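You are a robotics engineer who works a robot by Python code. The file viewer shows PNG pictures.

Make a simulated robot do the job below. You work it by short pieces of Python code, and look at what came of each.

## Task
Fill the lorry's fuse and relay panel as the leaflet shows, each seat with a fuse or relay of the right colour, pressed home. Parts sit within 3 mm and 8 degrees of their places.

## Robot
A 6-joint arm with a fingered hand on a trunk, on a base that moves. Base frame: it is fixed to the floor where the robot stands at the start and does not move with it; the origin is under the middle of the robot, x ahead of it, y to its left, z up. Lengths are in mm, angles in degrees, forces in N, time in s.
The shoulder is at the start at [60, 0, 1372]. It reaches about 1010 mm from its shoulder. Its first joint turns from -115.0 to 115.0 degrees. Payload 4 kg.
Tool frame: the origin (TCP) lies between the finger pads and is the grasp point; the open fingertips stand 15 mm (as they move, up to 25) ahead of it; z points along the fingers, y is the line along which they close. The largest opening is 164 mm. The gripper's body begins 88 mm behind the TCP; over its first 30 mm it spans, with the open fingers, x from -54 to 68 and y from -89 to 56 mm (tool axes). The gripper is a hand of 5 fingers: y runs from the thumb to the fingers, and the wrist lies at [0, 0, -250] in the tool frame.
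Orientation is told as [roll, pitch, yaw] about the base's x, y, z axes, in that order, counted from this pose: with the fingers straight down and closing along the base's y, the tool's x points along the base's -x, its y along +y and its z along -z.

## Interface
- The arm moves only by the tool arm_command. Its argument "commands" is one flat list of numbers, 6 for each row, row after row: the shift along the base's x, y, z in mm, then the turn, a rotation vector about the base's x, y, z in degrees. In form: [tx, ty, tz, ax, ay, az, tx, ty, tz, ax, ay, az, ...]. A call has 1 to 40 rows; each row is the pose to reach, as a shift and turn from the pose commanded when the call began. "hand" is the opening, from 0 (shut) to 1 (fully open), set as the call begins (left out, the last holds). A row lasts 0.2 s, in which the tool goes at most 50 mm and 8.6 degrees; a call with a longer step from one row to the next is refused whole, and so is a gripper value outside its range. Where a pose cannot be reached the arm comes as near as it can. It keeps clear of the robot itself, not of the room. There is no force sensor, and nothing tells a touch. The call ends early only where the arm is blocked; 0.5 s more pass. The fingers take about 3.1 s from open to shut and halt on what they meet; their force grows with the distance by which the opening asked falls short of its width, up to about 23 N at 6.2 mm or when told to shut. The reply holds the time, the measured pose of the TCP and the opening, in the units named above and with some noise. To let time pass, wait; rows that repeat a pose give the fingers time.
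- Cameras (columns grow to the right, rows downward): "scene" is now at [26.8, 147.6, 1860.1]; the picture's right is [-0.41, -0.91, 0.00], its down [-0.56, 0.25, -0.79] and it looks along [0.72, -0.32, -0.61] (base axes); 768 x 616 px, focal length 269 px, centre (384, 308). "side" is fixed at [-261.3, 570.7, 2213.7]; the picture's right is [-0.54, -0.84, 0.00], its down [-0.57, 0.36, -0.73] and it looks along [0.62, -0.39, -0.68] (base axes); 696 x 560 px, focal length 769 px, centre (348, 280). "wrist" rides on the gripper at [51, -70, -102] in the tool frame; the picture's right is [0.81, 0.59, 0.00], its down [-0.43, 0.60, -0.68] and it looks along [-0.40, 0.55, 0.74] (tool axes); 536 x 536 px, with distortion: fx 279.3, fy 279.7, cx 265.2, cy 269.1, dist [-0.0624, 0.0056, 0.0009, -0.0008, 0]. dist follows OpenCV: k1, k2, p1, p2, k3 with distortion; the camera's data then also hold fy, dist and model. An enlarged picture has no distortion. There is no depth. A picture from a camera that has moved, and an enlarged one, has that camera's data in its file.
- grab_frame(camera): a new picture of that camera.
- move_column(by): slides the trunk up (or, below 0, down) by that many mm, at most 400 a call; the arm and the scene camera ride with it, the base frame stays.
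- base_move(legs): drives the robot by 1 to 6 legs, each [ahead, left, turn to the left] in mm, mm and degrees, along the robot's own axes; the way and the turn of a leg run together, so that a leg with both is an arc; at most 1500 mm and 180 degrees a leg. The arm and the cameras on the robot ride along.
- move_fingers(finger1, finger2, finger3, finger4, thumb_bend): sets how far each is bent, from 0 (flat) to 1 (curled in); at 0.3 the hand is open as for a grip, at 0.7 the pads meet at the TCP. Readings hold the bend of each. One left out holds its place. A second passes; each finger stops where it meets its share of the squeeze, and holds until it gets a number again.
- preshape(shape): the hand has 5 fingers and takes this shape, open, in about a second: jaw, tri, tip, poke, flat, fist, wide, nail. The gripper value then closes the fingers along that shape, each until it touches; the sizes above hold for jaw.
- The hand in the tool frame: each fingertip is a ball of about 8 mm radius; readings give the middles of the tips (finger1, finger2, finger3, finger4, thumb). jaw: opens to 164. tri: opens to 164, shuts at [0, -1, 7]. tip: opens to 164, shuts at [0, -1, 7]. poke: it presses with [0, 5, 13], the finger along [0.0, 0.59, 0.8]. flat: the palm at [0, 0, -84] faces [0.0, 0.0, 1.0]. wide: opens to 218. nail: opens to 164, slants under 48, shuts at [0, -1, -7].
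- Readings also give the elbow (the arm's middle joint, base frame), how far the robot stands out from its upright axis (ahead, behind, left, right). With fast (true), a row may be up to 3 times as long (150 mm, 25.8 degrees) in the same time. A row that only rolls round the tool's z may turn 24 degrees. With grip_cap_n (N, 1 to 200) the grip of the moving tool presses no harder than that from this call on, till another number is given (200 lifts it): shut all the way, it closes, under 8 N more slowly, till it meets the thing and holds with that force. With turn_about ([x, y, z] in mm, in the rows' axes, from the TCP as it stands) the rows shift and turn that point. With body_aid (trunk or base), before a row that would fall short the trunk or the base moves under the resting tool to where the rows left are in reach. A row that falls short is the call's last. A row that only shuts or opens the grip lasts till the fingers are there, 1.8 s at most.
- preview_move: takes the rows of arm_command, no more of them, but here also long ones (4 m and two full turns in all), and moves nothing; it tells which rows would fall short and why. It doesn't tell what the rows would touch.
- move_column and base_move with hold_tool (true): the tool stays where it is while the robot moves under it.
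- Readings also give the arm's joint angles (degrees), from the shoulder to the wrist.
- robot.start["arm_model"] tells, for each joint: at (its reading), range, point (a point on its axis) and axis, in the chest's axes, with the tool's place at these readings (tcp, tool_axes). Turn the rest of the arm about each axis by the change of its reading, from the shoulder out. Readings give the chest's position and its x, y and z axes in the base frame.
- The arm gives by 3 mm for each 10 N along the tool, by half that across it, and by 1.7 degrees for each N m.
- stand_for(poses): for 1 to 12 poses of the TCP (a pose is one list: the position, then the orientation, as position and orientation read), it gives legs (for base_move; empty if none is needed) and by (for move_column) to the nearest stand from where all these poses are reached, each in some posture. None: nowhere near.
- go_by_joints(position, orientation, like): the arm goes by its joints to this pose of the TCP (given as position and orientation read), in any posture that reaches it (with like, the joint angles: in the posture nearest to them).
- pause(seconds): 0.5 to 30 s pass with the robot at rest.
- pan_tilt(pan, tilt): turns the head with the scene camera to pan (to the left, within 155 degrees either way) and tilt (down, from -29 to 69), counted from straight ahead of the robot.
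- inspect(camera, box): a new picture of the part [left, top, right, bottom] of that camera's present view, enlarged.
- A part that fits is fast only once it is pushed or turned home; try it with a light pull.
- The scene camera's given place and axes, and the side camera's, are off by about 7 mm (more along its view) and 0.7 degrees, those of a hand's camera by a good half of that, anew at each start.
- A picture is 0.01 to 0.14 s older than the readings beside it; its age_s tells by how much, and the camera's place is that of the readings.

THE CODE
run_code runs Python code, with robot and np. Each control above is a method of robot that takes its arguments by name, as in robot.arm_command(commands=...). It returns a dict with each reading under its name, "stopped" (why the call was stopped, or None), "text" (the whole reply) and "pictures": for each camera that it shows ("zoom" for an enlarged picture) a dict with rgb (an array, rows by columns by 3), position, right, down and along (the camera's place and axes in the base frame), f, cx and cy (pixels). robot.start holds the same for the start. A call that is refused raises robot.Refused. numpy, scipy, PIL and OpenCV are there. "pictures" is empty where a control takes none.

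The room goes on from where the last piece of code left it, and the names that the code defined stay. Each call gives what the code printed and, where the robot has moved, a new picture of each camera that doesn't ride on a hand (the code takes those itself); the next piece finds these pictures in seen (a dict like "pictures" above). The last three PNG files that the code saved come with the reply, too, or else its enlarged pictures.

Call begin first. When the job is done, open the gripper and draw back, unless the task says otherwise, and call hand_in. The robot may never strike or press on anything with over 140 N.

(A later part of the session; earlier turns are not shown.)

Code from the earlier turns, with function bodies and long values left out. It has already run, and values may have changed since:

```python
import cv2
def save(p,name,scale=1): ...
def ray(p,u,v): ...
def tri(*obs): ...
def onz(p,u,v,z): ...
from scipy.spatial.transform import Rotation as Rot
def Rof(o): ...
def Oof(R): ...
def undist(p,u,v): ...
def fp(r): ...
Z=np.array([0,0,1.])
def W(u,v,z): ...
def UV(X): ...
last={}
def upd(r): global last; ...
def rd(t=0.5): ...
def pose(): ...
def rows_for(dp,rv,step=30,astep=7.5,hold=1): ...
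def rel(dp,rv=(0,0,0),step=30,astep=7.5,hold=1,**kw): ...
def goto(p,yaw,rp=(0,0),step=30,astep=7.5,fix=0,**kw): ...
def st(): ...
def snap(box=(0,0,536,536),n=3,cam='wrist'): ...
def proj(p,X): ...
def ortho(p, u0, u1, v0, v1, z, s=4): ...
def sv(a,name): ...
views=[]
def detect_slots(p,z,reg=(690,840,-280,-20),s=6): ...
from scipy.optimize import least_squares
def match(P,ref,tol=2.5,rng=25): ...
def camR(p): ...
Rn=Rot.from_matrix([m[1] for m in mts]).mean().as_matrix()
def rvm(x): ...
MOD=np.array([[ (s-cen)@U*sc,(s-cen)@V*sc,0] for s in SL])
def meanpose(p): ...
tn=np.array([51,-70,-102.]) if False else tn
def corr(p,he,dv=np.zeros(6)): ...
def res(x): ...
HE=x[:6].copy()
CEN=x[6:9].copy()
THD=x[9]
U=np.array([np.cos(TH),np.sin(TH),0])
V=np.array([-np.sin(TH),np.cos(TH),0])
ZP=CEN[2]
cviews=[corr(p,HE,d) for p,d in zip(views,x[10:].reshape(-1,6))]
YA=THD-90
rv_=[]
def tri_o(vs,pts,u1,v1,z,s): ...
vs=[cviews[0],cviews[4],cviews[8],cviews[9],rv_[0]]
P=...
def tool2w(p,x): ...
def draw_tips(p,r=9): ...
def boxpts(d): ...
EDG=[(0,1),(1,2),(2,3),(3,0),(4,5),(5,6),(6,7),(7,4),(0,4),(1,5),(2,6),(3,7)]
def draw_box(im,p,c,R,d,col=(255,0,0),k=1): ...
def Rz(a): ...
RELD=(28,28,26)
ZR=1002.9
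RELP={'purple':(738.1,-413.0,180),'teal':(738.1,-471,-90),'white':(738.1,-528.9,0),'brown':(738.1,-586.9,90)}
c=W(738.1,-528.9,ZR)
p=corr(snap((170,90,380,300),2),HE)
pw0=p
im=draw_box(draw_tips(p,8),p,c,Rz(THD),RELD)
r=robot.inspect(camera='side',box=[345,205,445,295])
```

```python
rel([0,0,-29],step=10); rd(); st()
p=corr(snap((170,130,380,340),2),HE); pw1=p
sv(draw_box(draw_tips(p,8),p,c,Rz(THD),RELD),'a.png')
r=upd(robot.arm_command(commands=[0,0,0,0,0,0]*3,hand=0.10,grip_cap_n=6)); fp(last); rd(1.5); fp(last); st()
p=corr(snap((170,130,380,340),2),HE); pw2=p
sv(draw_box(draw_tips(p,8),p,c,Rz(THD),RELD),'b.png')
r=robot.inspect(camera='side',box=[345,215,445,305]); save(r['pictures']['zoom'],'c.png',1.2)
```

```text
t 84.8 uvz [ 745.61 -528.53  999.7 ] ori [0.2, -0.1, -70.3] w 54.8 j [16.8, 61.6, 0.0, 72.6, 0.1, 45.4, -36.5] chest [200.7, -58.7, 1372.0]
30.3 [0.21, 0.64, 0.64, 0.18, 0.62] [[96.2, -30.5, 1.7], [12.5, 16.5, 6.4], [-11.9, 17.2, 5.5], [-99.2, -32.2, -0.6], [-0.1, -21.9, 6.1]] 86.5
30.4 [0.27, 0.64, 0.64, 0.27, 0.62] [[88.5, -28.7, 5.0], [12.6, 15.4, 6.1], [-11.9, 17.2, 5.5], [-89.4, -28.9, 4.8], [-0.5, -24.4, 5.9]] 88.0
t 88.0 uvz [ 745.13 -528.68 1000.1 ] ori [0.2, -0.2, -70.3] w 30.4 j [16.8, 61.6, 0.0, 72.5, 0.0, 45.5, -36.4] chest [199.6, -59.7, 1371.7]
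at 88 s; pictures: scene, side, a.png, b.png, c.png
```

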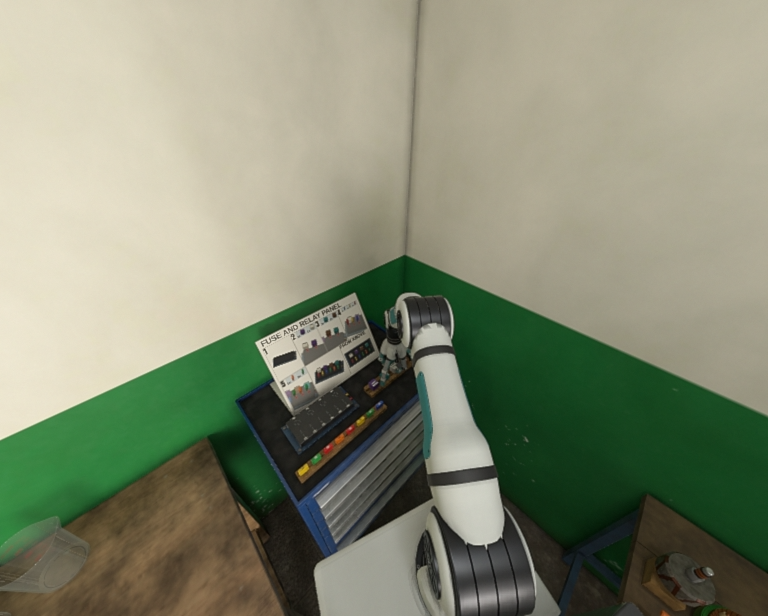

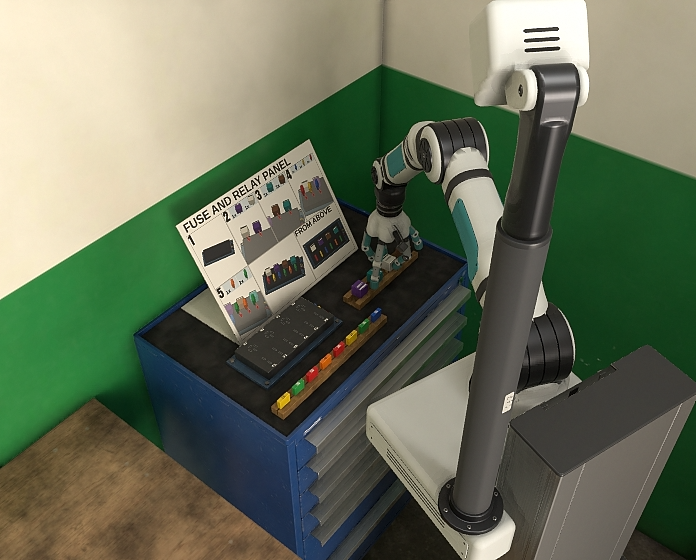

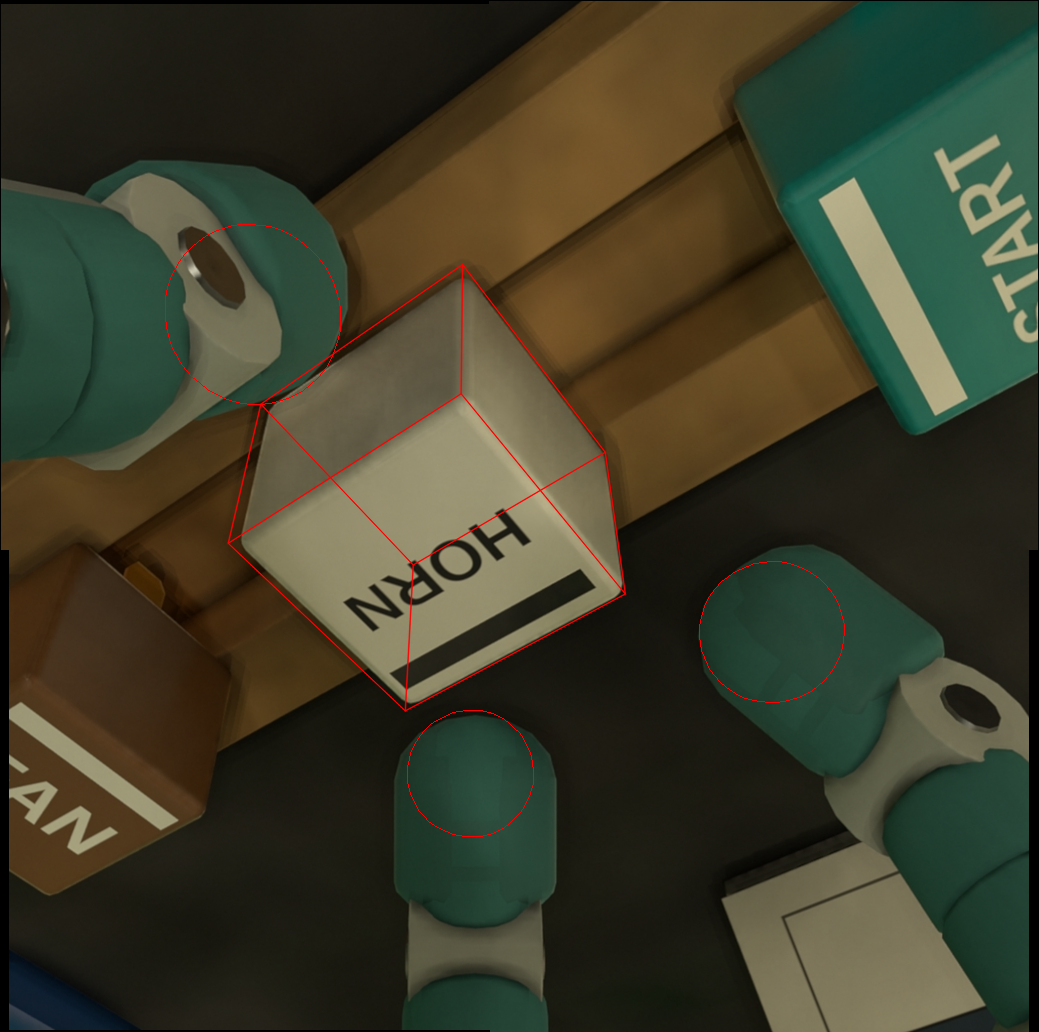

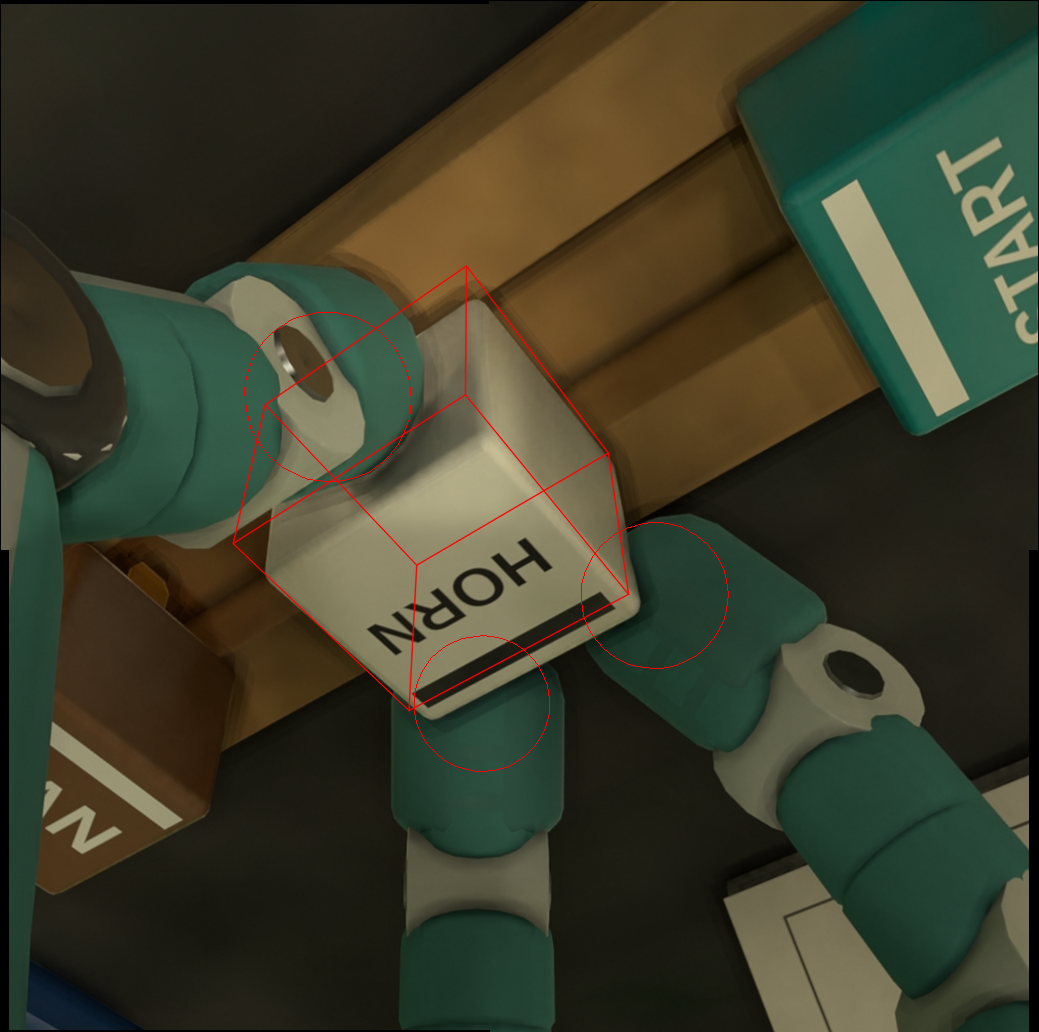

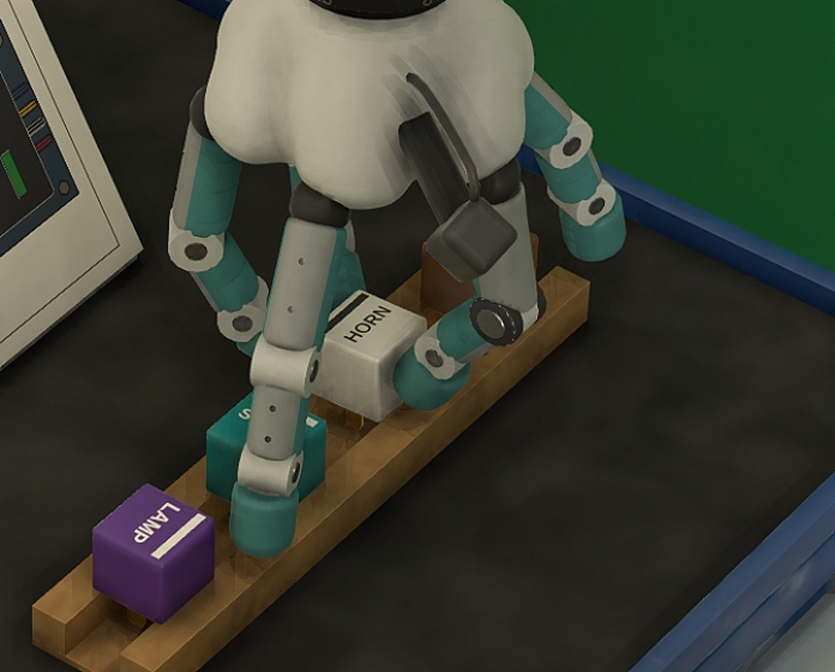

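```python
rel([0,0,20],step=5); rel([0,0,30],step=15,grip_cap_n=200); rd(1.0); st(); fp(last)
from scipy.ndimage import map_coordinates
def toolcam(p):
    q=dict(p); Rc=Rn@rvm(HE[3:]); q['position']=tn+HE[:3]; q['right'],q['down'],q['along']=Rc.T; q['Rt']=np.eye(3); q['tt']=np.zeros(3); return q
# part frame: origin top centre, x to the stripe (relay) or along the length (fuse), z up
def model_samples(cam_l,d,r,stripe,ds=1.0):
    h=np.array(d)/2-r; c0=np.array([0,0,-d[2]/2]); P=[];T=[];N=[];K=[]
    for ax in range(3):
        a,b=[(1,2),(2,0),(0,1)][ax]
        for sa in (1,-1):
            for sb in (1,-1):
                e=np.eye(3); m=c0+sa*h[a]*e[a]+sb*h[b]*e[b]; w=cam_l-m; w2=np.array([w[a],w[b]]); D=np.linalg.norm(w2); w2/=D
                for sg in (1,-1):
                    ca=r/D; n2=ca*w2+sg*np.sqrt(1-ca*ca)*np.array([-w2[1],w2[0]])
                    if n2[0]*sa>0 and n2[1]*sb>0:
                        n=n2[0]*e[a]+n2[1]*e[b]
                        for t in np.arange(-h[ax]+0.7,h[ax]-0.69,ds): P.append(m+r*n+t*e[ax]);T.append(e[ax]);N.append(n);K.append(0)
    if stripe is not None:
        x0,x1,yl=stripe
        for t in np.arange(-yl+0.6,yl-0.59,ds):
            for x_,s_ in ((x0,-1),(x1,1)): P.append([x_,t,0]);T.append([0,1,0]);N.append([s_,0,0]);K.append(1)
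        for t in np.linspace(x0+0.6,x1-0.6,6):
            for s_ in (1,-1): P.append([t,s_*yl,0]);T.append([1,0,0]);N.append([0,s_,0]);K.append(1)
    return np.array(P,float),np.array(T,float),np.array(N,float),np.array(K)
def find_edges(p,img,c,R,d,r,stripe,L):
    P,T,N,K=model_samples(R.T@(p['position']-c),d,r,stripe)
    x=proj(p,c+P@R.T); t=proj(p,c+(P+0.1*T)@R.T)-x; t/=np.linalg.norm(t,axis=1)[:,None]; n=np.c_[-t[:,1],t[:,0]]
    o=proj(p,c+(P+0.1*N)@R.T)-x; n*=np.sign((n*o).sum(1))[:,None]
    s=np.arange(-L-2,L+2.01,0.5); prof=0
    for k in (-3,-1.5,0,1.5,3):
        q=x[:,None]+s[None,:,None]*n[:,None]+k*t[:,None]
        prof=prof+np.stack([map_coordinates(img[...,ch],[q[...,1],q[...,0]],order=1,mode='nearest') for ch in range(3)],-1)/5
    g=np.linalg.norm(prof[:,4:]-prof[:,:-4],axis=2); ss=s[2:-2]
    gw=g*np.exp(-0.5*(ss/(L*0.9))**2); i=gw[:,1:-1].argmax(1)+1; j=np.arange(len(i))
    a,b,c_=g[j,i-1],g[j,i],g[j,i+1]; off=np.clip(0.5*(a-c_)/np.minimum(a-2*b+c_,-1e-6),-1,1)
    e=x+(ss[i]+0.5*off)[:,None]*n
    ok=(b>4)&(x[:,0]>L)&(x[:,1]>L)&(x[:,0]<img.shape[1]-L)&(x[:,1]<img.shape[0]-L)
    return P,n,e,ok,K,b
def fit_part(p,c,R,d,r,stripe,Ls=(30,20,12,7,4,4),prior=(3,3,3,5,5,5),mask=None):
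    img=cv2.GaussianBlur(p['rgb'].astype(np.float32),(0,0),0.8); c0=np.array(c,float);R0_=R.copy(); x=np.zeros(6)
    for L in Ls:
        c=c0+x[:3];R=rvm(x[3:])@R0_
        P,n,e,ok,K,b=find_edges(p,img,c,R,d,r,stripe,L)
        if mask is not None: ok&=mask(p,c+P@R.T)
        sg=max(0.5,L/6)
        def f(x): 
            rr=((proj(p,c0+x[:3]+P@(rvm(x[3:])@R0_).T)-e)*n).sum(1)[ok]/sg
            return np.r_[np.sign(rr)*np.sqrt(np.log1p(rr**2)),x/np.array(prior)]
        so=least_squares(f,x); x=so.x
    c=c0+x[:3];R=rvm(x[3:])@R0_
    rr=((proj(p,c+P@R.T)-e)*n).sum(1); inl=ok&(abs(rr)<1.2)
    sd=np.sqrt(np.diag(np.linalg.inv(so.jac.T@so.jac)))
    return dict(c=c,R=R,inl=inl.sum(),n=len(ok),e=e,okk=inl,x=proj(p,c+P@R.T),sd=sd,rms=np.sqrt(np.mean(rr[inl]**2)),rr=rr,K=K,P=P)
def show_fit(p,F,name=None,pad=70,k=2):
    im=cv2.resize(p['rgb'],None,fx=k,fy=k,interpolation=cv2.INTER_CUBIC)
    for x_,o in zip(F['x'],F['okk']): cv2.circle(im,tuple(np.round(((x_+0.5)*k-0.5)*16).astype(int).tolist()),28,(0,255,0) if o else (255,0,0),-1,cv2.LINE_AA,4)
    a=np.maximum((F['x'].min(0)-pad)*k,0).astype(int);b=((F['x'].max(0)+pad)*k).astype(int); im=im[a[1]:b[1],a[0]:b[0]]
    if name: sv(im,name)
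    return im
ph=corr(snap((170,130,380,340),2),HE)
sv(ortho(pw1,718,758,-549,-509,ZR,20),'a.png')
sv(ph['rgb'],'b.png')
r=robot.inspect(camera='side',box=[350,205,430,280]); save(r['pictures']['zoom'],'c.png',1.2)
```

```text
t 91.2 uvz [ 746.19 -529.59 1050.2 ] ori [0.2, -0.1, -70.3] w 29.7 j [16.8, 56.3, 0.0, 74.4, 0.1, 48.9, -36.5] chest [200.4, -59.7, 1372.5]
29.7 [0.28, 0.66, 0.65, 0.27, 0.62] [[89.8, -28.6, 4.3], [10.1, 14.7, 5.1], [-11.5, 15.0, 4.6], [-89.8, -28.8, 4.7], [0.2, -22.8, 5.4]] 91.2
at 91 s; pictures: scene, side, a.png, b.png, c.png
```

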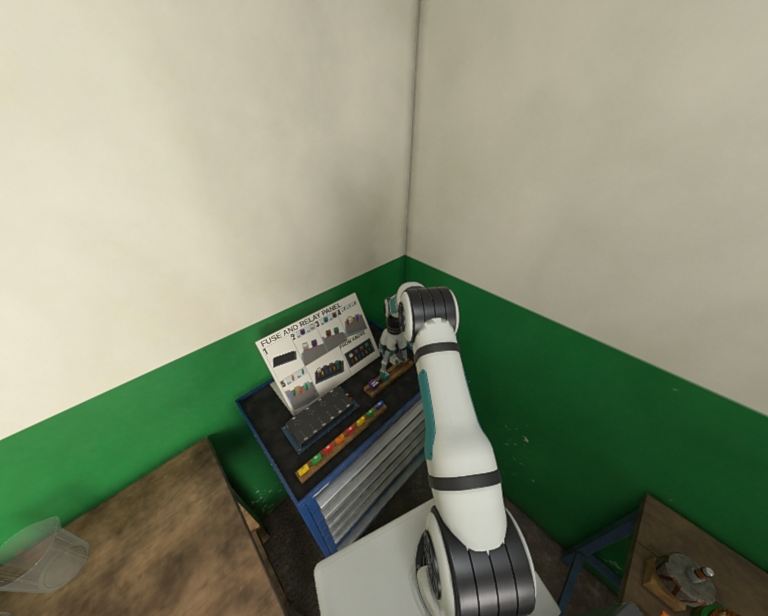

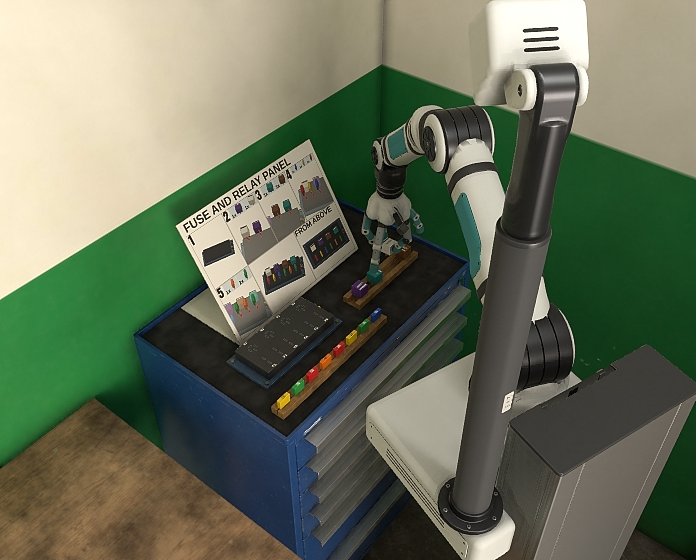

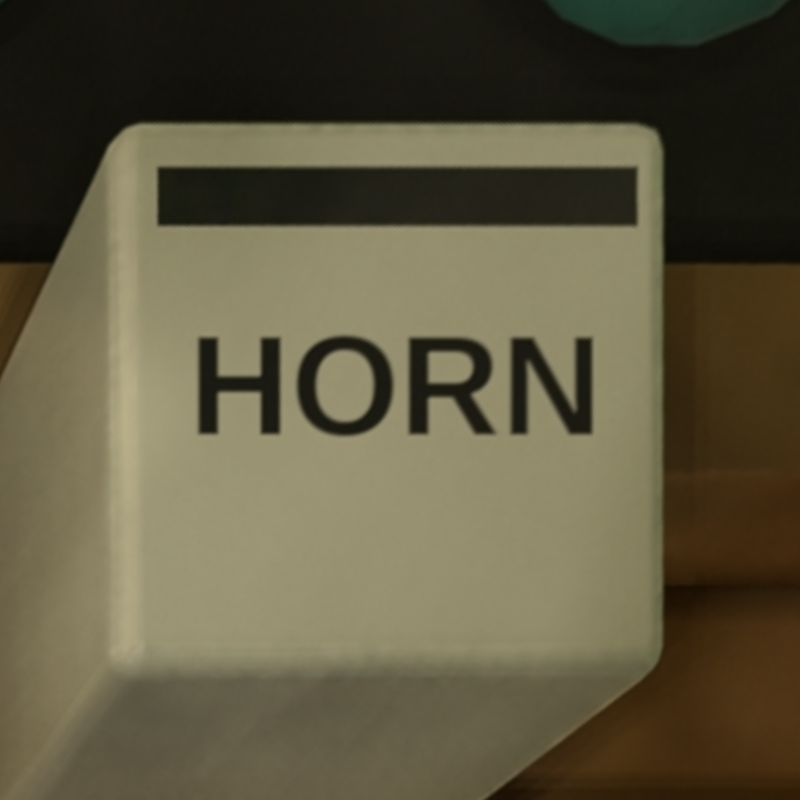

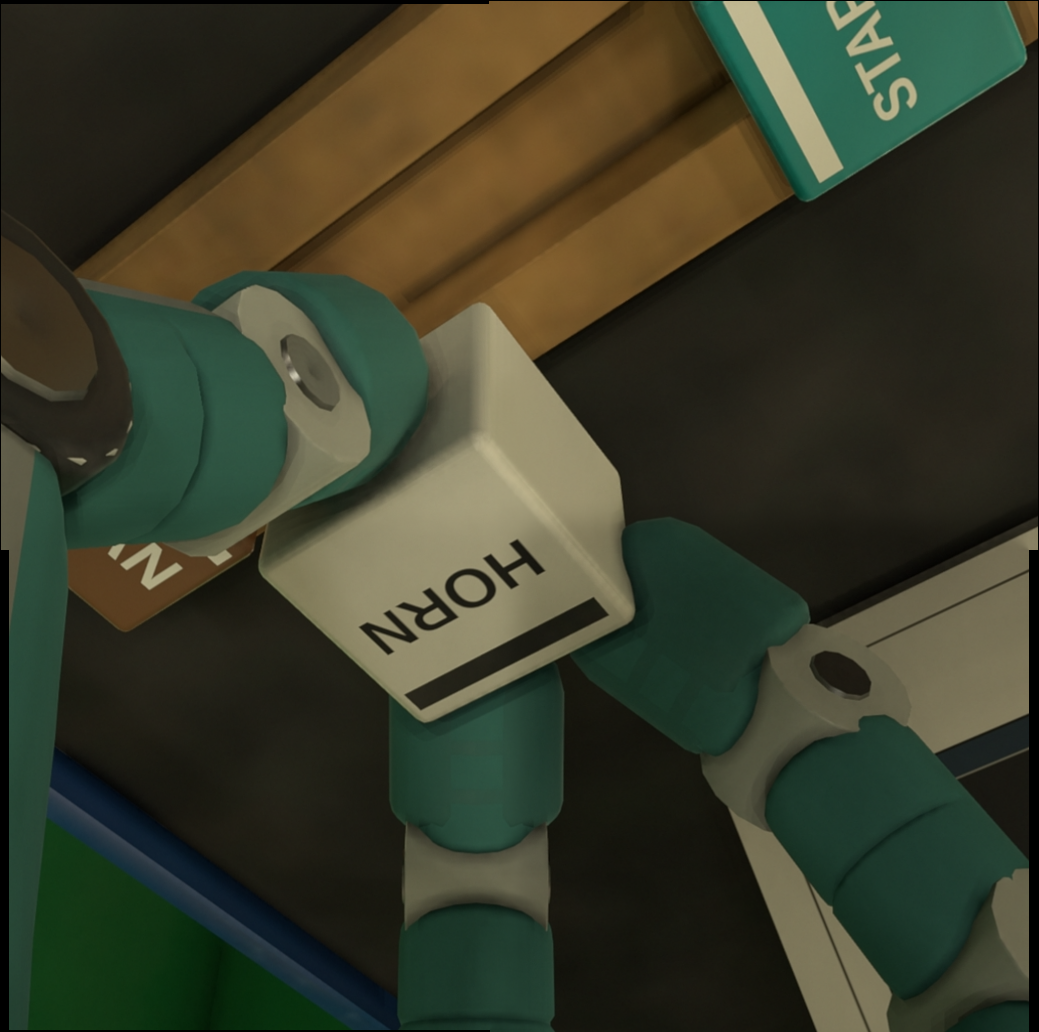

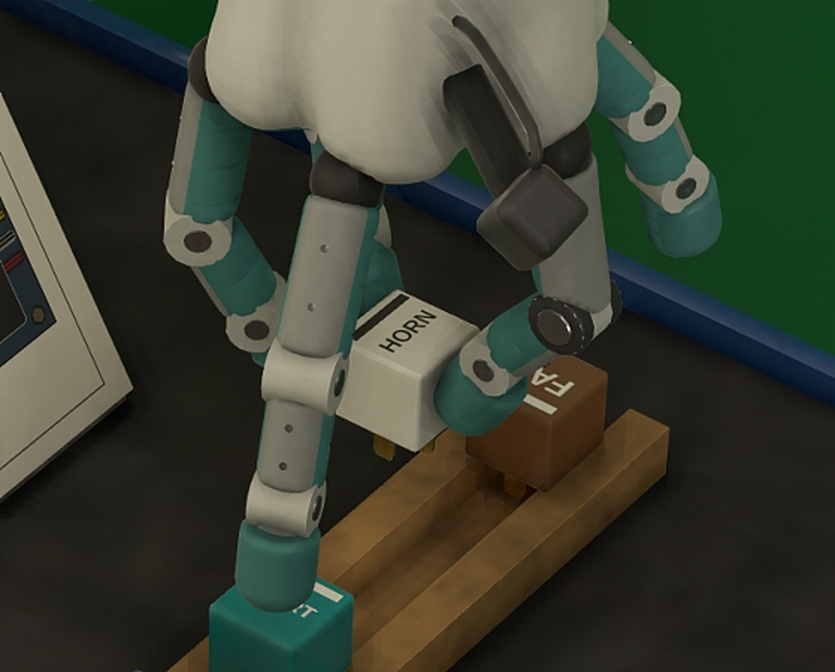

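```python
def calib(items,d,r,stripe,free):
    # items: (p,c,R)
    par=np.array([d[0],d[1],d[2],r]+(list(stripe) if stripe else [0,0,0]),float)
    for it in range(3):
        Fs=[fit_part(p,c,R,par[:3],par[3],par[4:] if stripe else None,Ls=(12,7,4) if it==0 else (4,4)) for p,c,R in items]
        items=[(p,F['c'],F['R']) for (p,_,_),F in zip(items,Fs)]
        data=[]
        for p,c,R in items:
            img=cv2.GaussianBlur(p['rgb'].astype(np.float32),(0,0),0.8)
            P,n,e,ok,K,b=find_edges(p,img,c,R,par[:3],par[3],par[4:] if stripe else None,6); data.append((P,n,e,ok,K))
        def f(x):
            q=par+free(x[:8]); out=[x[:8]*0.5]
            for i,((p,c,R),(P,n,e,ok,K)) in enumerate(zip(items,data)):
                y=x[8+6*i:14+6*i]
                _,T,N,_=model_samples(R.T@(p['position']-c),par[:3],par[3],par[4:] if stripe else None)
                c0=np.array([0,0,-par[2]/2]);c1=np.array([0,0,-q[2]/2])
                Pn=(P-par[3]*N-c0)/(par[:3]/2-par[3])*(q[:3]/2-q[3])+c1+q[3]*N
                if stripe:
                    m=K==1; Pn[m,0]=q[4]+(P[m,0]-par[4])/(par[5]-par[4])*(q[5]-q[4]); Pn[m,1]=P[m,1]*q[6]/par[6]; Pn[m,2]=0
                rr=((proj(p,c+y[:3]+Pn@(rvm(y[3:])@R).T)-e)*n).sum(1)[ok]/0.5
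                out.append(np.sign(rr)*np.sqrt(np.log1p(rr**2))); out.append(y*0.2)
                out.append(Rot.from_matrix(rvm(y[3:])@R).as_euler('xyz',degrees=True)[:2]/0.15)
            return np.concatenate(out)
        so=least_squares(f,np.zeros(8+6*len(items))); par=par+free(so.x[:8]); print(par)
    return par,items,Fs
def relpose(k): u,v,a=RELP[k]; return W(u,v,ZR),Rz(THD+a)
items=[(pw0,*relpose('white')),(pw1,*relpose('white')),(rv_[1],*relpose('purple')),(rv_[1],*relpose('teal')),(rv_[1],*relpose('white')),(rv_[2],*relpose('white')),(rv_[0],*relpose('purple')),(rv_[2],*relpose('teal'))]
par,items,Fs=calib(items,(28,28,26),1.5,(8.5,11.5,12),lambda x:np.array([0,0,x[0],x[1],x[2],x[3],x[4]]))
def eul(R): return Rot.from_matrix(Rz(-THD)@R).as_euler('xyz',degrees=True)
for F in Fs: print(UV(F['c']),eul(F['R']),F['inl'],F['n'],round(F['rms'],2))
show_fit(pw1,Fs[1],'a.png')
```

```text
[28.   28.   25.97  1.72  8.   10.96 11.93]
[28.   28.   25.97  1.75  7.99 10.95 11.93]
[28.   28.   25.97  1.75  7.99 10.95 11.93]
[ 738.03 -528.   1003.58] [ 0.02  0.14 -0.01] 171 198 0.15
[ 738.29 -528.51 1003.53] [-0.06  0.13 -0.12] 198 198 0.22
[ 738.6  -412.85 1004.16] [  -0.05   -0.18 -179.95] 196 198 0.26
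[ 738.59 -470.46 1004.06] [ -0.09  -0.26 -89.91] 198 198 0.24
[ 738.68 -528.39 1003.76] [0.29 0.03 0.06] 198 198 0.2
[ 737.79 -528.57 1002.93] [0.1  0.26 0.06] 197 198 0.2
[ 737.31 -412.43 1004.58] [  0.22  -0.   179.89] 195 198 0.23
[ 737.23 -470.94 1004.06] [  0.26   0.09 -89.97] 195 198 0.34
at 91 s; pictures: a.png
```

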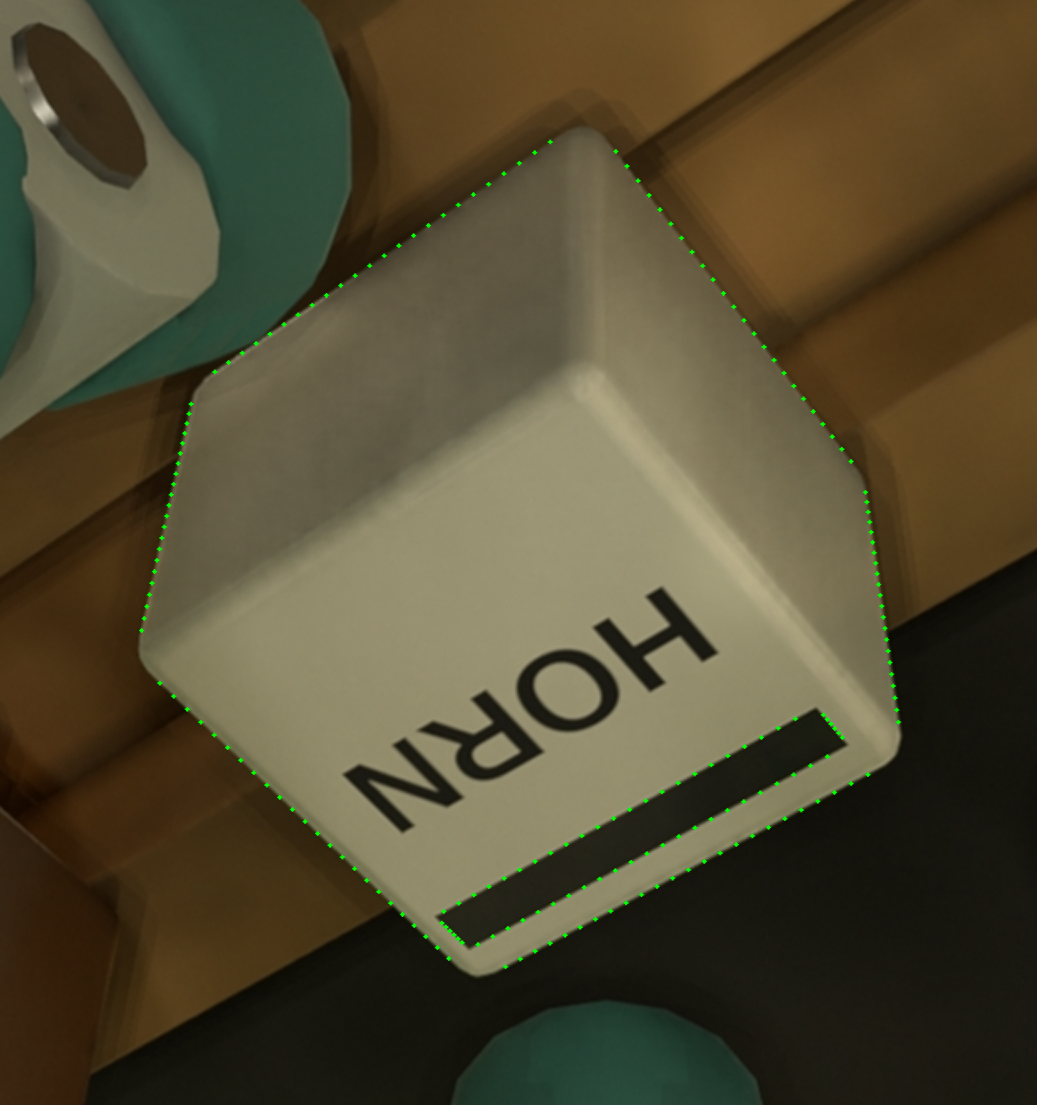

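```python
RM=((28,28,25.97),1.75,(7.99,10.95,11.93)); ZR=1003.5
def inhand(p,c,R,M,**kw):
    q=toolcam(p); F=fit_part(q,c,R,*M,**kw); return F
def to_tool(p,c,R): return p['Rt'].T@(c-p['tt']),p['Rt'].T@R
c_t,R_t=to_tool(pw2,W(741,-528.5,ZR),Rz(THD))
F=inhand(ph,c_t,R_t,RM); print(c_t,F['c'],eul(ph['Rt']@F['R']),F['inl'],F['n'],F['rms'],F['sd']); show_fit(ph,F,'a.png')
G=(F['c'],F['R'])
UC,VC=UV(CEN)[:2]
def seatR(j): return W(UC+47.0,VC+78-52*j,ZP)
def seatF(i): return W(UC,VC+85-34*i,ZP)
def tool_for(c,R,G): # tool pose that puts the part at c,R
    Rt=R@G[1].T; return c-Rt@G[0],Rt
def gotoR(p,Rt,**kw):
    o=Oof(Rt); return goto(p,o[2],o[:2],**kw)
rel([0,0,40])
tp,tR=tool_for(seatR(0)+Z*(26+60),Rz(THD),G); print(UV(tp),Oof(tR))
gotoR(tp-40*U+10*Z,tR); gotoR(tp,tR); st()
tp,tR=tool_for(seatR(0)+Z*(26+30),Rz(THD),G); gotoR(tp,tR,step=15); rd(); st(); fp(last)
p=corr(snap((90,20,430,360),3),HE); sv(p['rgb'][::1,::1],'b.png'); save(p,'b.png',0.7)
r=robot.inspect(camera='side',box=[205,270,315,375]); save(r['pictures']['zoom'],'c.png',1.2)
```

```text
[-0.14 -4.14 -3.4 ] [-0.8  -4.23 -4.59] [1.85 0.98 0.19] 158 198 0.259896458981504 [0.04 0.04 0.05 0.12 0.08 0.08]
[ 806.08 -121.14 1075.63] [  1.22  -1.96 -70.47]
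t 97.0 uvz [ 804.68 -121.   1076.2 ] ori [1.1, -1.8, -70.4] w 29.4 j [-22.5, 44.0, 0.0, 93.5, -2.9, 41.4, 5.1] chest [201.1, -57.1, 1372.1]
t 98.8 uvz [ 806.01 -120.84 1045.5 ] ori [1.3, -2.3, -70.4] w 29.6 j [-22.7, 47.5, 0.0, 92.6, -3.7, 38.7, 6.1] chest [201.2, -57.1, 1372.1]
29.6 [0.28, 0.66, 0.65, 0.27, 0.62] [[89.8, -28.6, 4.3], [11.3, 14.3, 3.6], [-11.5, 15.0, 4.6], [-89.8, -28.8, 4.7], [0.2, -22.8, 5.4]] 98.8
at 99 s; pictures: scene, side, a.png, b.png, c.png
```

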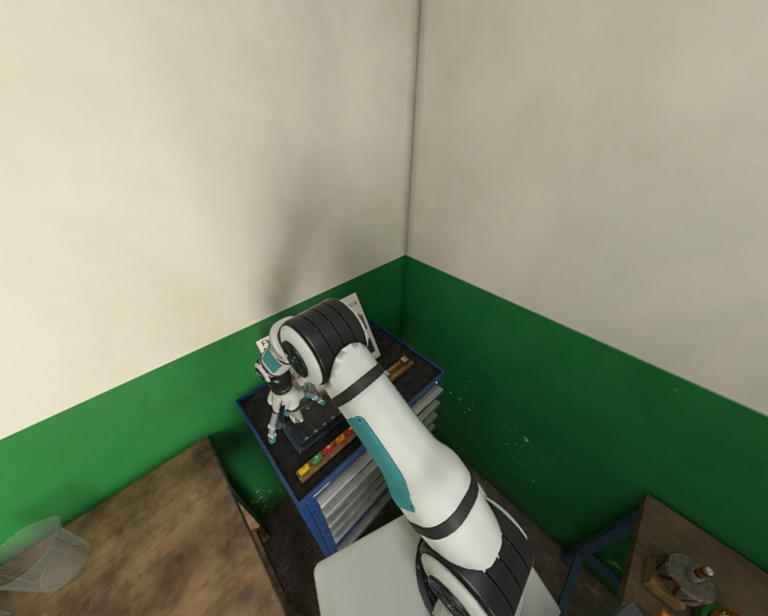

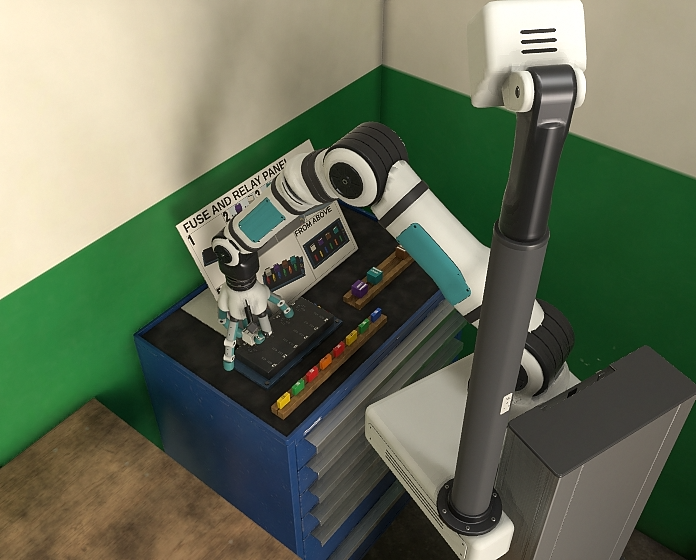

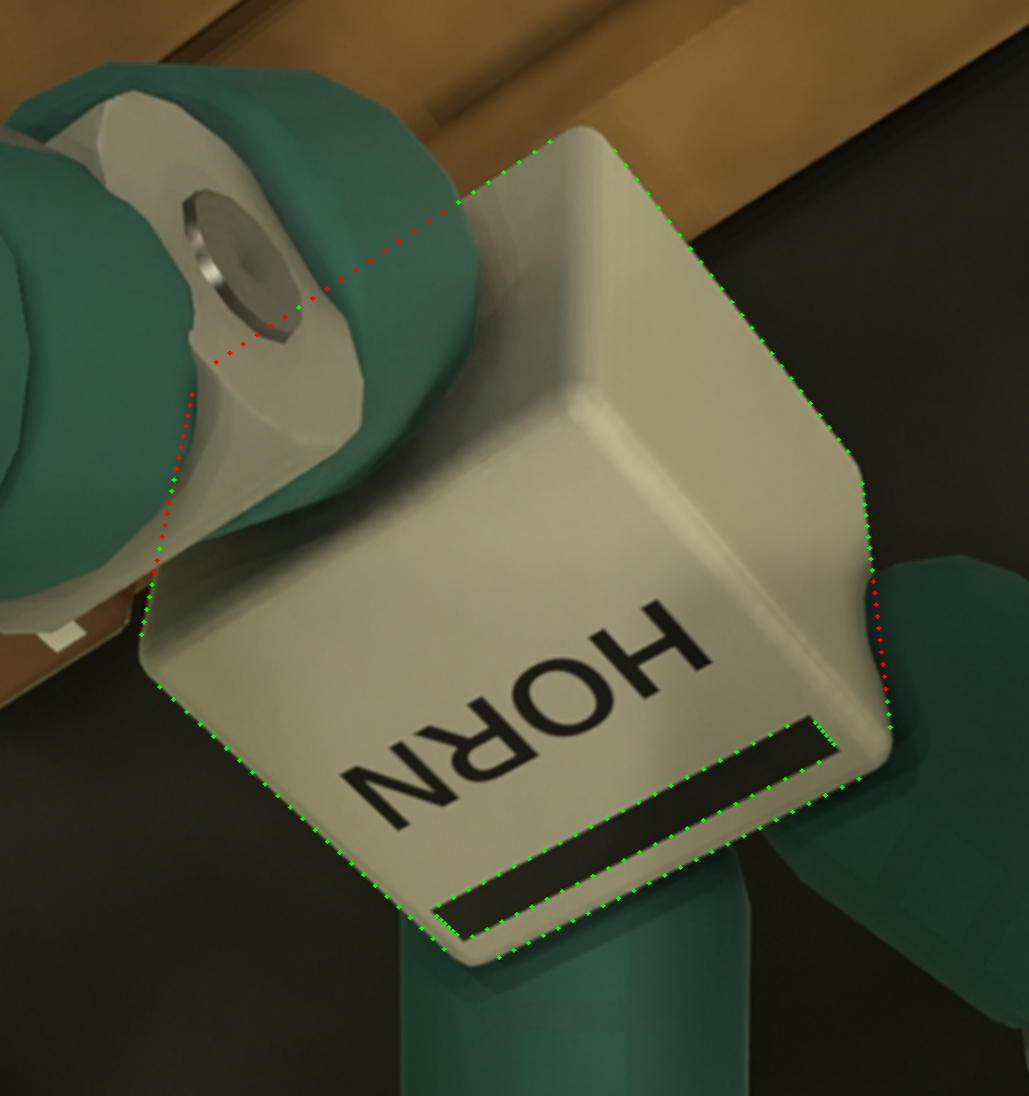

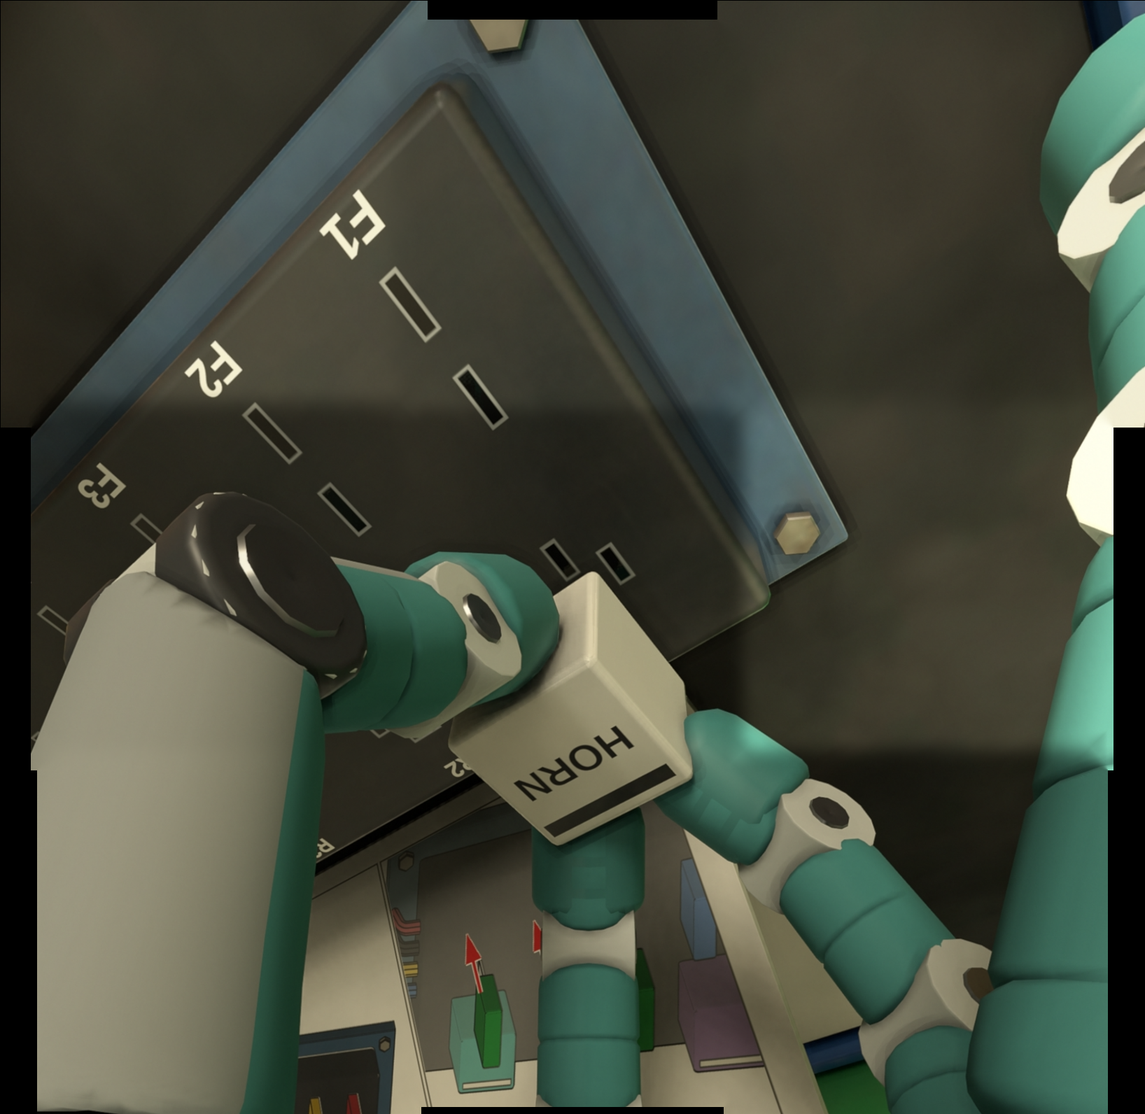

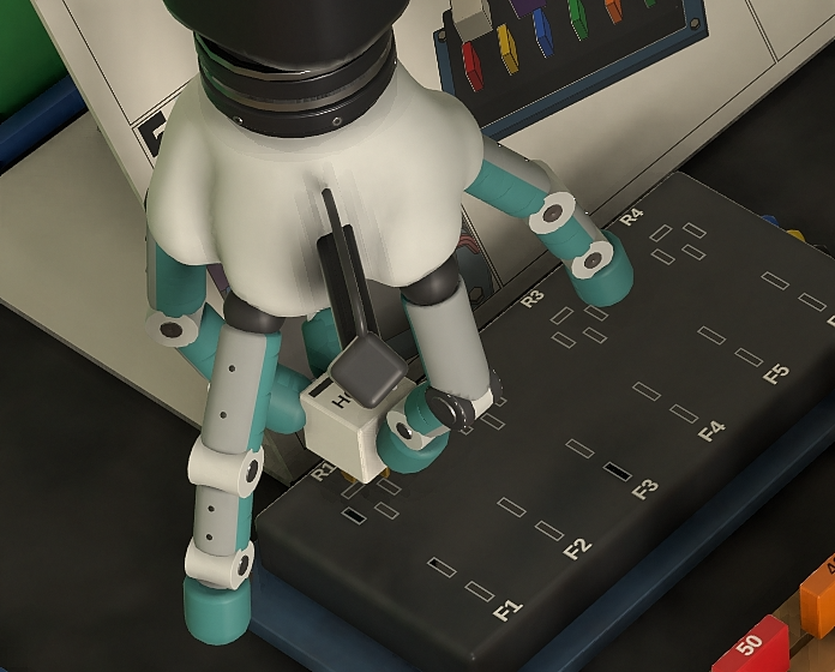

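```python
SLOT=[] # u,v rel. to centre, kind
for m in MOD:
    k=0 if m[0]<20 else (2 if m[0]>52 else 1); SLOT.append((m[0],m[1],k))
RS=np.array([[5.0,1.6],[4.15,1.6],[1.6,4.15]])
def slot_samples(RS):
    P=[];T=[];I=[];S=[]
    for i,(u,v,k) in enumerate(SLOT):
        a,b=RS[k]
        for s in (1,-1):
            for t in (np.linspace(-0.7,0.7,5) if k<2 else [-0.25,0.25]): P.append([u+t*a,v+s*b,0]);T.append(U);I.append(i);S.append((k,1,s))
            for t in (np.linspace(-0.7,0.7,5) if k==2 else [-0.25,0.25]): P.append([u+s*a,v+t*b,0]);T.append(V);I.append(i);S.append((k,0,s))
    return np.array(P)@Rz(THD).T+CEN,np.array(T),np.array(I),np.array(S)
def ridges(q,g,P,T,Lmm):
    x=proj(q,P); t=proj(q,P+0.1*T)-x; t/=np.linalg.norm(t,axis=1)[:,None]; n=np.c_[-t[:,1],t[:,0]]
    Nw=np.cross(T,Z); sc=abs(((proj(q,P+0.1*Nw)-x)*n).sum(1))*10
    s=np.arange(-Lmm-0.7,Lmm+0.701,0.05); prof=0
    for k in (-0.3,0,0.3):
        xx=x[:,None]+(s[None,:]*sc[:,None])[...,None]*n[:,None]+k*(sc[:,None]*t)[:,None]
        prof=prof+map_coordinates(g,[xx[...,1],xx[...,0]],order=1,cval=0)/3
    m=14; cen=prof[:,m:-m]; rid=np.minimum(cen-prof[:,:-2*m],cen-prof[:,2*m:])/(cen+10); ss=s[m:-m]
    i=(cen*(rid>0.12)).argmax(1); j=np.arange(len(i))
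    # centroid over the upper half
    off=np.zeros(len(i))
    for a in j:
        seg=prof[a,i[a]:i[a]+2*m+1]; base=max(seg[0],seg[-1]); w=np.clip(seg-(base+seg[m])/2,0,None)
        off[a]=(w*(np.arange(2*m+1)-m)).sum()/max(w.sum(),1e-6)*0.05
    e=x+((ss[i]+off)*sc)[:,None]*n
    ok=(rid[j,i]>0.2)&(i>0)&(i<len(ss)-1)&(x[:,0]>15)&(x[:,1]>15)&(x[:,0]<g.shape[1]-15)&(x[:,1]<g.shape[0]-15)
    return e,n,ok,sc
def fit_panel(p,prior=(.7,.7,.7,.12,.12,.12),Ls=(1.5,1.0,0.6)):
    g=cv2.GaussianBlur(p['rgb'].astype(np.float32).mean(2),(0,0),0.7); P,T,I,S=slot_samples(RS)
    # coarse search in the plane
    top=g-cv2.morphologyEx(g,cv2.MORPH_OPEN,np.ones((11,11),np.uint8)); top=cv2.GaussianBlur(np.minimum(top/(g+10),0.5),(0,0),1.0); best=(-1,)
    for du in np.arange(-3,3.1,0.3):
        for dv in np.arange(-3,3.1,0.3):
            xx=proj(corr(p,HE),P-du*U-dv*V) if best[0]<0 and False else proj(p,P-du*U-dv*V)
            s_=map_coordinates(top,[xx[:,1],xx[:,0]],order=1,cval=0).sum()
            if s_>best[0]: best=(s_,du,dv)
    x=np.r_[best[1]*U+best[2]*V,0,0,0]
    for L in Ls:
        e,n,ok,sc=ridges(corr(p,HE,x),g,P,T,L); sg=max(0.5,L)
        cnt=np.bincount(I,ok,28); ok&=cnt[I]>=5
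        def f(x):
            rr=((proj(corr(p,HE,x),P)-e)*n).sum(1)[ok]/sg
            return np.r_[np.sign(rr)*np.sqrt(np.log1p(rr**2)),x/np.array(prior)]
        so=least_squares(f,x); x=so.x
    q=corr(p,HE,x); rr=((proj(q,P)-e)*n).sum(1); inl=ok&(abs(rr)<1.2)
    q['pf']=dict(dv=x,inl=int(inl.sum()),slots=int((np.bincount(I,inl,28)>=5).sum()),rms=float(np.sqrt(np.mean(rr[inl]**2))),sd=np.sqrt(np.diag(np.linalg.inv(so.jac.T@so.jac))),x=proj(q,P),ok=inl,rr=rr,sc=sc,n=n,S=S,P=P)
    return q
for it in range(2):
  acc={}
  for pv in [p,views[1],views[2],views[3]]:
    q=fit_panel(corr(pv,HE)); f=q['pf']; print(f['dv'],f['inl'],f['slots'],f['rms'],f['sd'])
    out=np.array([(U if a==0 else V)*s for k,a,s in f['S']]); sgn=np.sign(((proj(q,f['P']+0.1*out)-f['x'])*f['n']).sum(1))
    for (k,a,s),e_,o in zip(f['S'],-f['rr']*sgn/f['sc'],f['ok']):
        if o: acc.setdefault((k,a),[]).append(e_)
  for k in acc: RS[k]+=np.mean(acc[k])
  print(RS)
q=fit_panel(p); F=inhand(p,*G,RM,Ls=(12,7,4,4)); G=(F['c'],F['R']); print(F['c'],F['inl'])
cw=q['tt']+q['Rt']@G[0]; Rw=q['Rt']@G[1]
print('top',UV(cw-seatR(0)),'pins',UV(cw+Rw@[0,0,-37]-seatR(0)),eul(Rw))
im=q['rgb'].copy()
for x_,o in zip(q['pf']['x'],q['pf']['ok']): cv2.circle(im,tuple(np.round(x_).astype(int).tolist()),1,(0,255,0) if o else (255,0,0),-1)
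sv(im[200:1000,100:1100],'a.png')
```

```text
[-0.51  0.57  0.25  0.04 -0.01 -0.03] 83 8 0.5090042740651165 [0.09 0.04 0.12 0.05 0.09 0.03]
[ 0.6  -0.16  0.5   0.02 -0.09  0.02] 382 28 0.3598688303818801 [0.09 0.08 0.07 0.04 0.05 0.02]
[-0.5  -0.26  0.36  0.06 -0.04 -0.02] 306 23 0.32249534618844117 [0.1  0.1  0.13 0.05 0.06 0.03]
[-0.57 -0.18  0.22 -0.03  0.03 -0.01] 284 26 0.25344724304784627 [0.15 0.15 0.15 0.05 0.08 0.03]
[[4.94 1.5 ]
 [4.01 1.52]
 [1.54 3.99]]
[-0.37  0.5  -0.1  -0.    0.06 -0.01] 97 8 0.11834582706958877 [0.08 0.03 0.09 0.05 0.08 0.02]
[ 0.66 -0.13  0.48  0.   -0.07  0.02] 385 28 0.08677916333053005 [0.08 0.07 0.06 0.03 0.04 0.02]
[-0.47 -0.23  0.28  0.03 -0.04 -0.03] 309 23 0.09260333818025074 [0.09 0.09 0.11 0.05 0.05 0.02]
[-0.54 -0.18  0.23 -0.03  0.04 -0.01] 285 26 0.08034118015673734 [0.14 0.13 0.14 0.05 0.07 0.03]
[[4.94 1.5 ]
 [4.01 1.53]
 [1.54 3.99]]
[-0.76 -4.57 -4.64] 158
top [-0.54  0.33 55.15] pins [-0.44  0.41 18.15] [ 0.13 -0.14  0.6 ]
at 99 s; pictures: a.png
```

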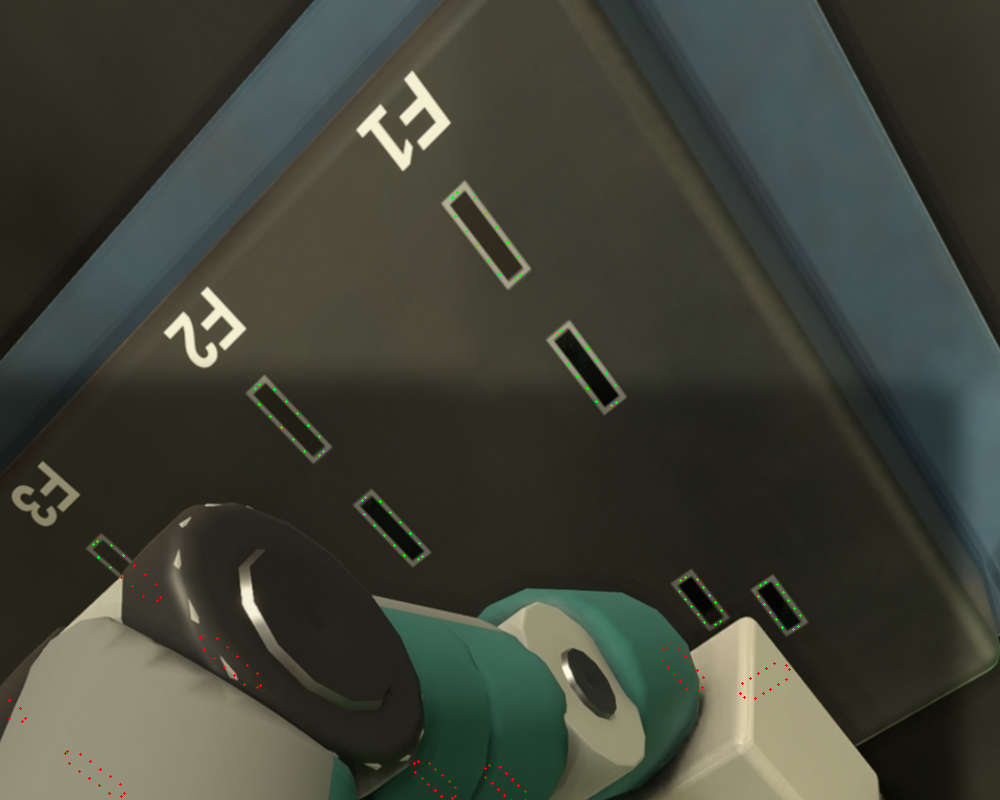

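```python
BOX=(120,30,410,320)
def look(seat,M,H,Rs=None,Ls=(12,7,4,4),n=2,box=None,quiet=False,**kw):
    global G,Q_,F_
    Rs=Rz(THD) if Rs is None else Rs
    p=corr(snap(box or BOX,n),HE); q=fit_panel(p); F=inhand(p,*G,M,Ls=Ls,**kw); G=(F['c'],F['R']); Q_,F_=q,F
    cw=q['tt']+q['Rt']@G[0]; Rw=q['Rt']@G[1]; e=Rot.from_matrix(Rw@Rs.T).as_rotvec(degrees=True)
    pin=cw+Rw@[0,0,-H]
    if not quiet: print('top',UV(cw-seat),'pins',UV(pin-seat),'rot',UV(e),'| G',G[0],'inl',F['inl'],'slots',q['pf']['slots'],'rms %.2f %.2f'%(F['rms'],q['pf']['rms']),'tcpz',round(q['tt'][2],1),'w',last['width'])
    return dict(c=cw,R=Rw,pin=pin,e=e,q=q)
def correct(o,seat,h,gain=1.0,rot=True):
    # bring the pins to h over the seat, upright
    q=o['q']; rv=-o['e']*gain if rot else np.zeros(3); tgt=o['pin']+gain*(seat+Z*h-o['pin'])
    tcp=tgt+rvm(rv)@(q['tt']-o['pin'])
    return rel(tcp-q['tt'],rv,step=6,hold=2)
def servo(seat,M,H,h,tol=0.3,n=6,**kw):
    for i in range(n):
        o=look(seat,M,H,**kw); d=UV(o['pin']-seat)
        if np.hypot(*d[:2])<tol and abs(d[2]-h)<0.8 and np.linalg.norm(o['e'])<0.7: break
        if i<n-1: correct(o,seat,h); rd()
    return o
S=seatR(0)
o=servo(S,RM,37,4)
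save(Q_,'a.png')
r=robot.inspect(camera='side',box=[225,315,285,370]); save(r['pictures']['zoom'],'c.png',1.2)
```

```text
top [-0.56  0.32 55.18] pins [-0.47  0.45 18.18] rot [ 0.19 -0.14  0.65] | G [-0.78 -4.59 -4.63] inl 153 slots 7 rms 0.25 0.11 tcpz 1044.8 w 29.6
top [-0.51 -0.01 42.24] pins [-0.4   0.07  5.24] rot [ 0.12 -0.17  0.04] | G [-0.77 -4.6  -4.63] inl 157 slots 7 rms 0.24 0.07 tcpz 1031.8 w 29.7
top [ 0.17 -0.13 41.02] pins [0.35 0.05 4.02] rot [ 0.29 -0.27 -0.05] | G [-0.82 -4.65 -4.67] inl 158 slots 7 rms 0.27 0.07 tcpz 1030.6 w 29.8
top [-0.35 -0.49 40.69] pins [-0.74 -0.29  3.69] rot [ 0.31  0.6  -0.22] | G [-0.99 -4.42 -4.52] inl 157 slots 8 rms 0.26 0.11 tcpz 1030.3 w 29.2
top [ 0.87  0.15 41.18] pins [0.68 0.1  4.18] rot [-0.07  0.3  -0.21] | G [-0.99 -4.43 -4.52] inl 156 slots 8 rms 0.25 0.12 tcpz 1030.8 w 29.2
top [ 0.26  0.03 40.86] pins [ 0.47 -0.03  3.86] rot [-0.09 -0.33 -0.2 ] | G [-0.99 -4.42 -4.51] inl 157 slots 8 rms 0.26 0.16 tcpz 1030.6 w 29.2
at 105 s; pictures: scene, side, a.png, c.png
```

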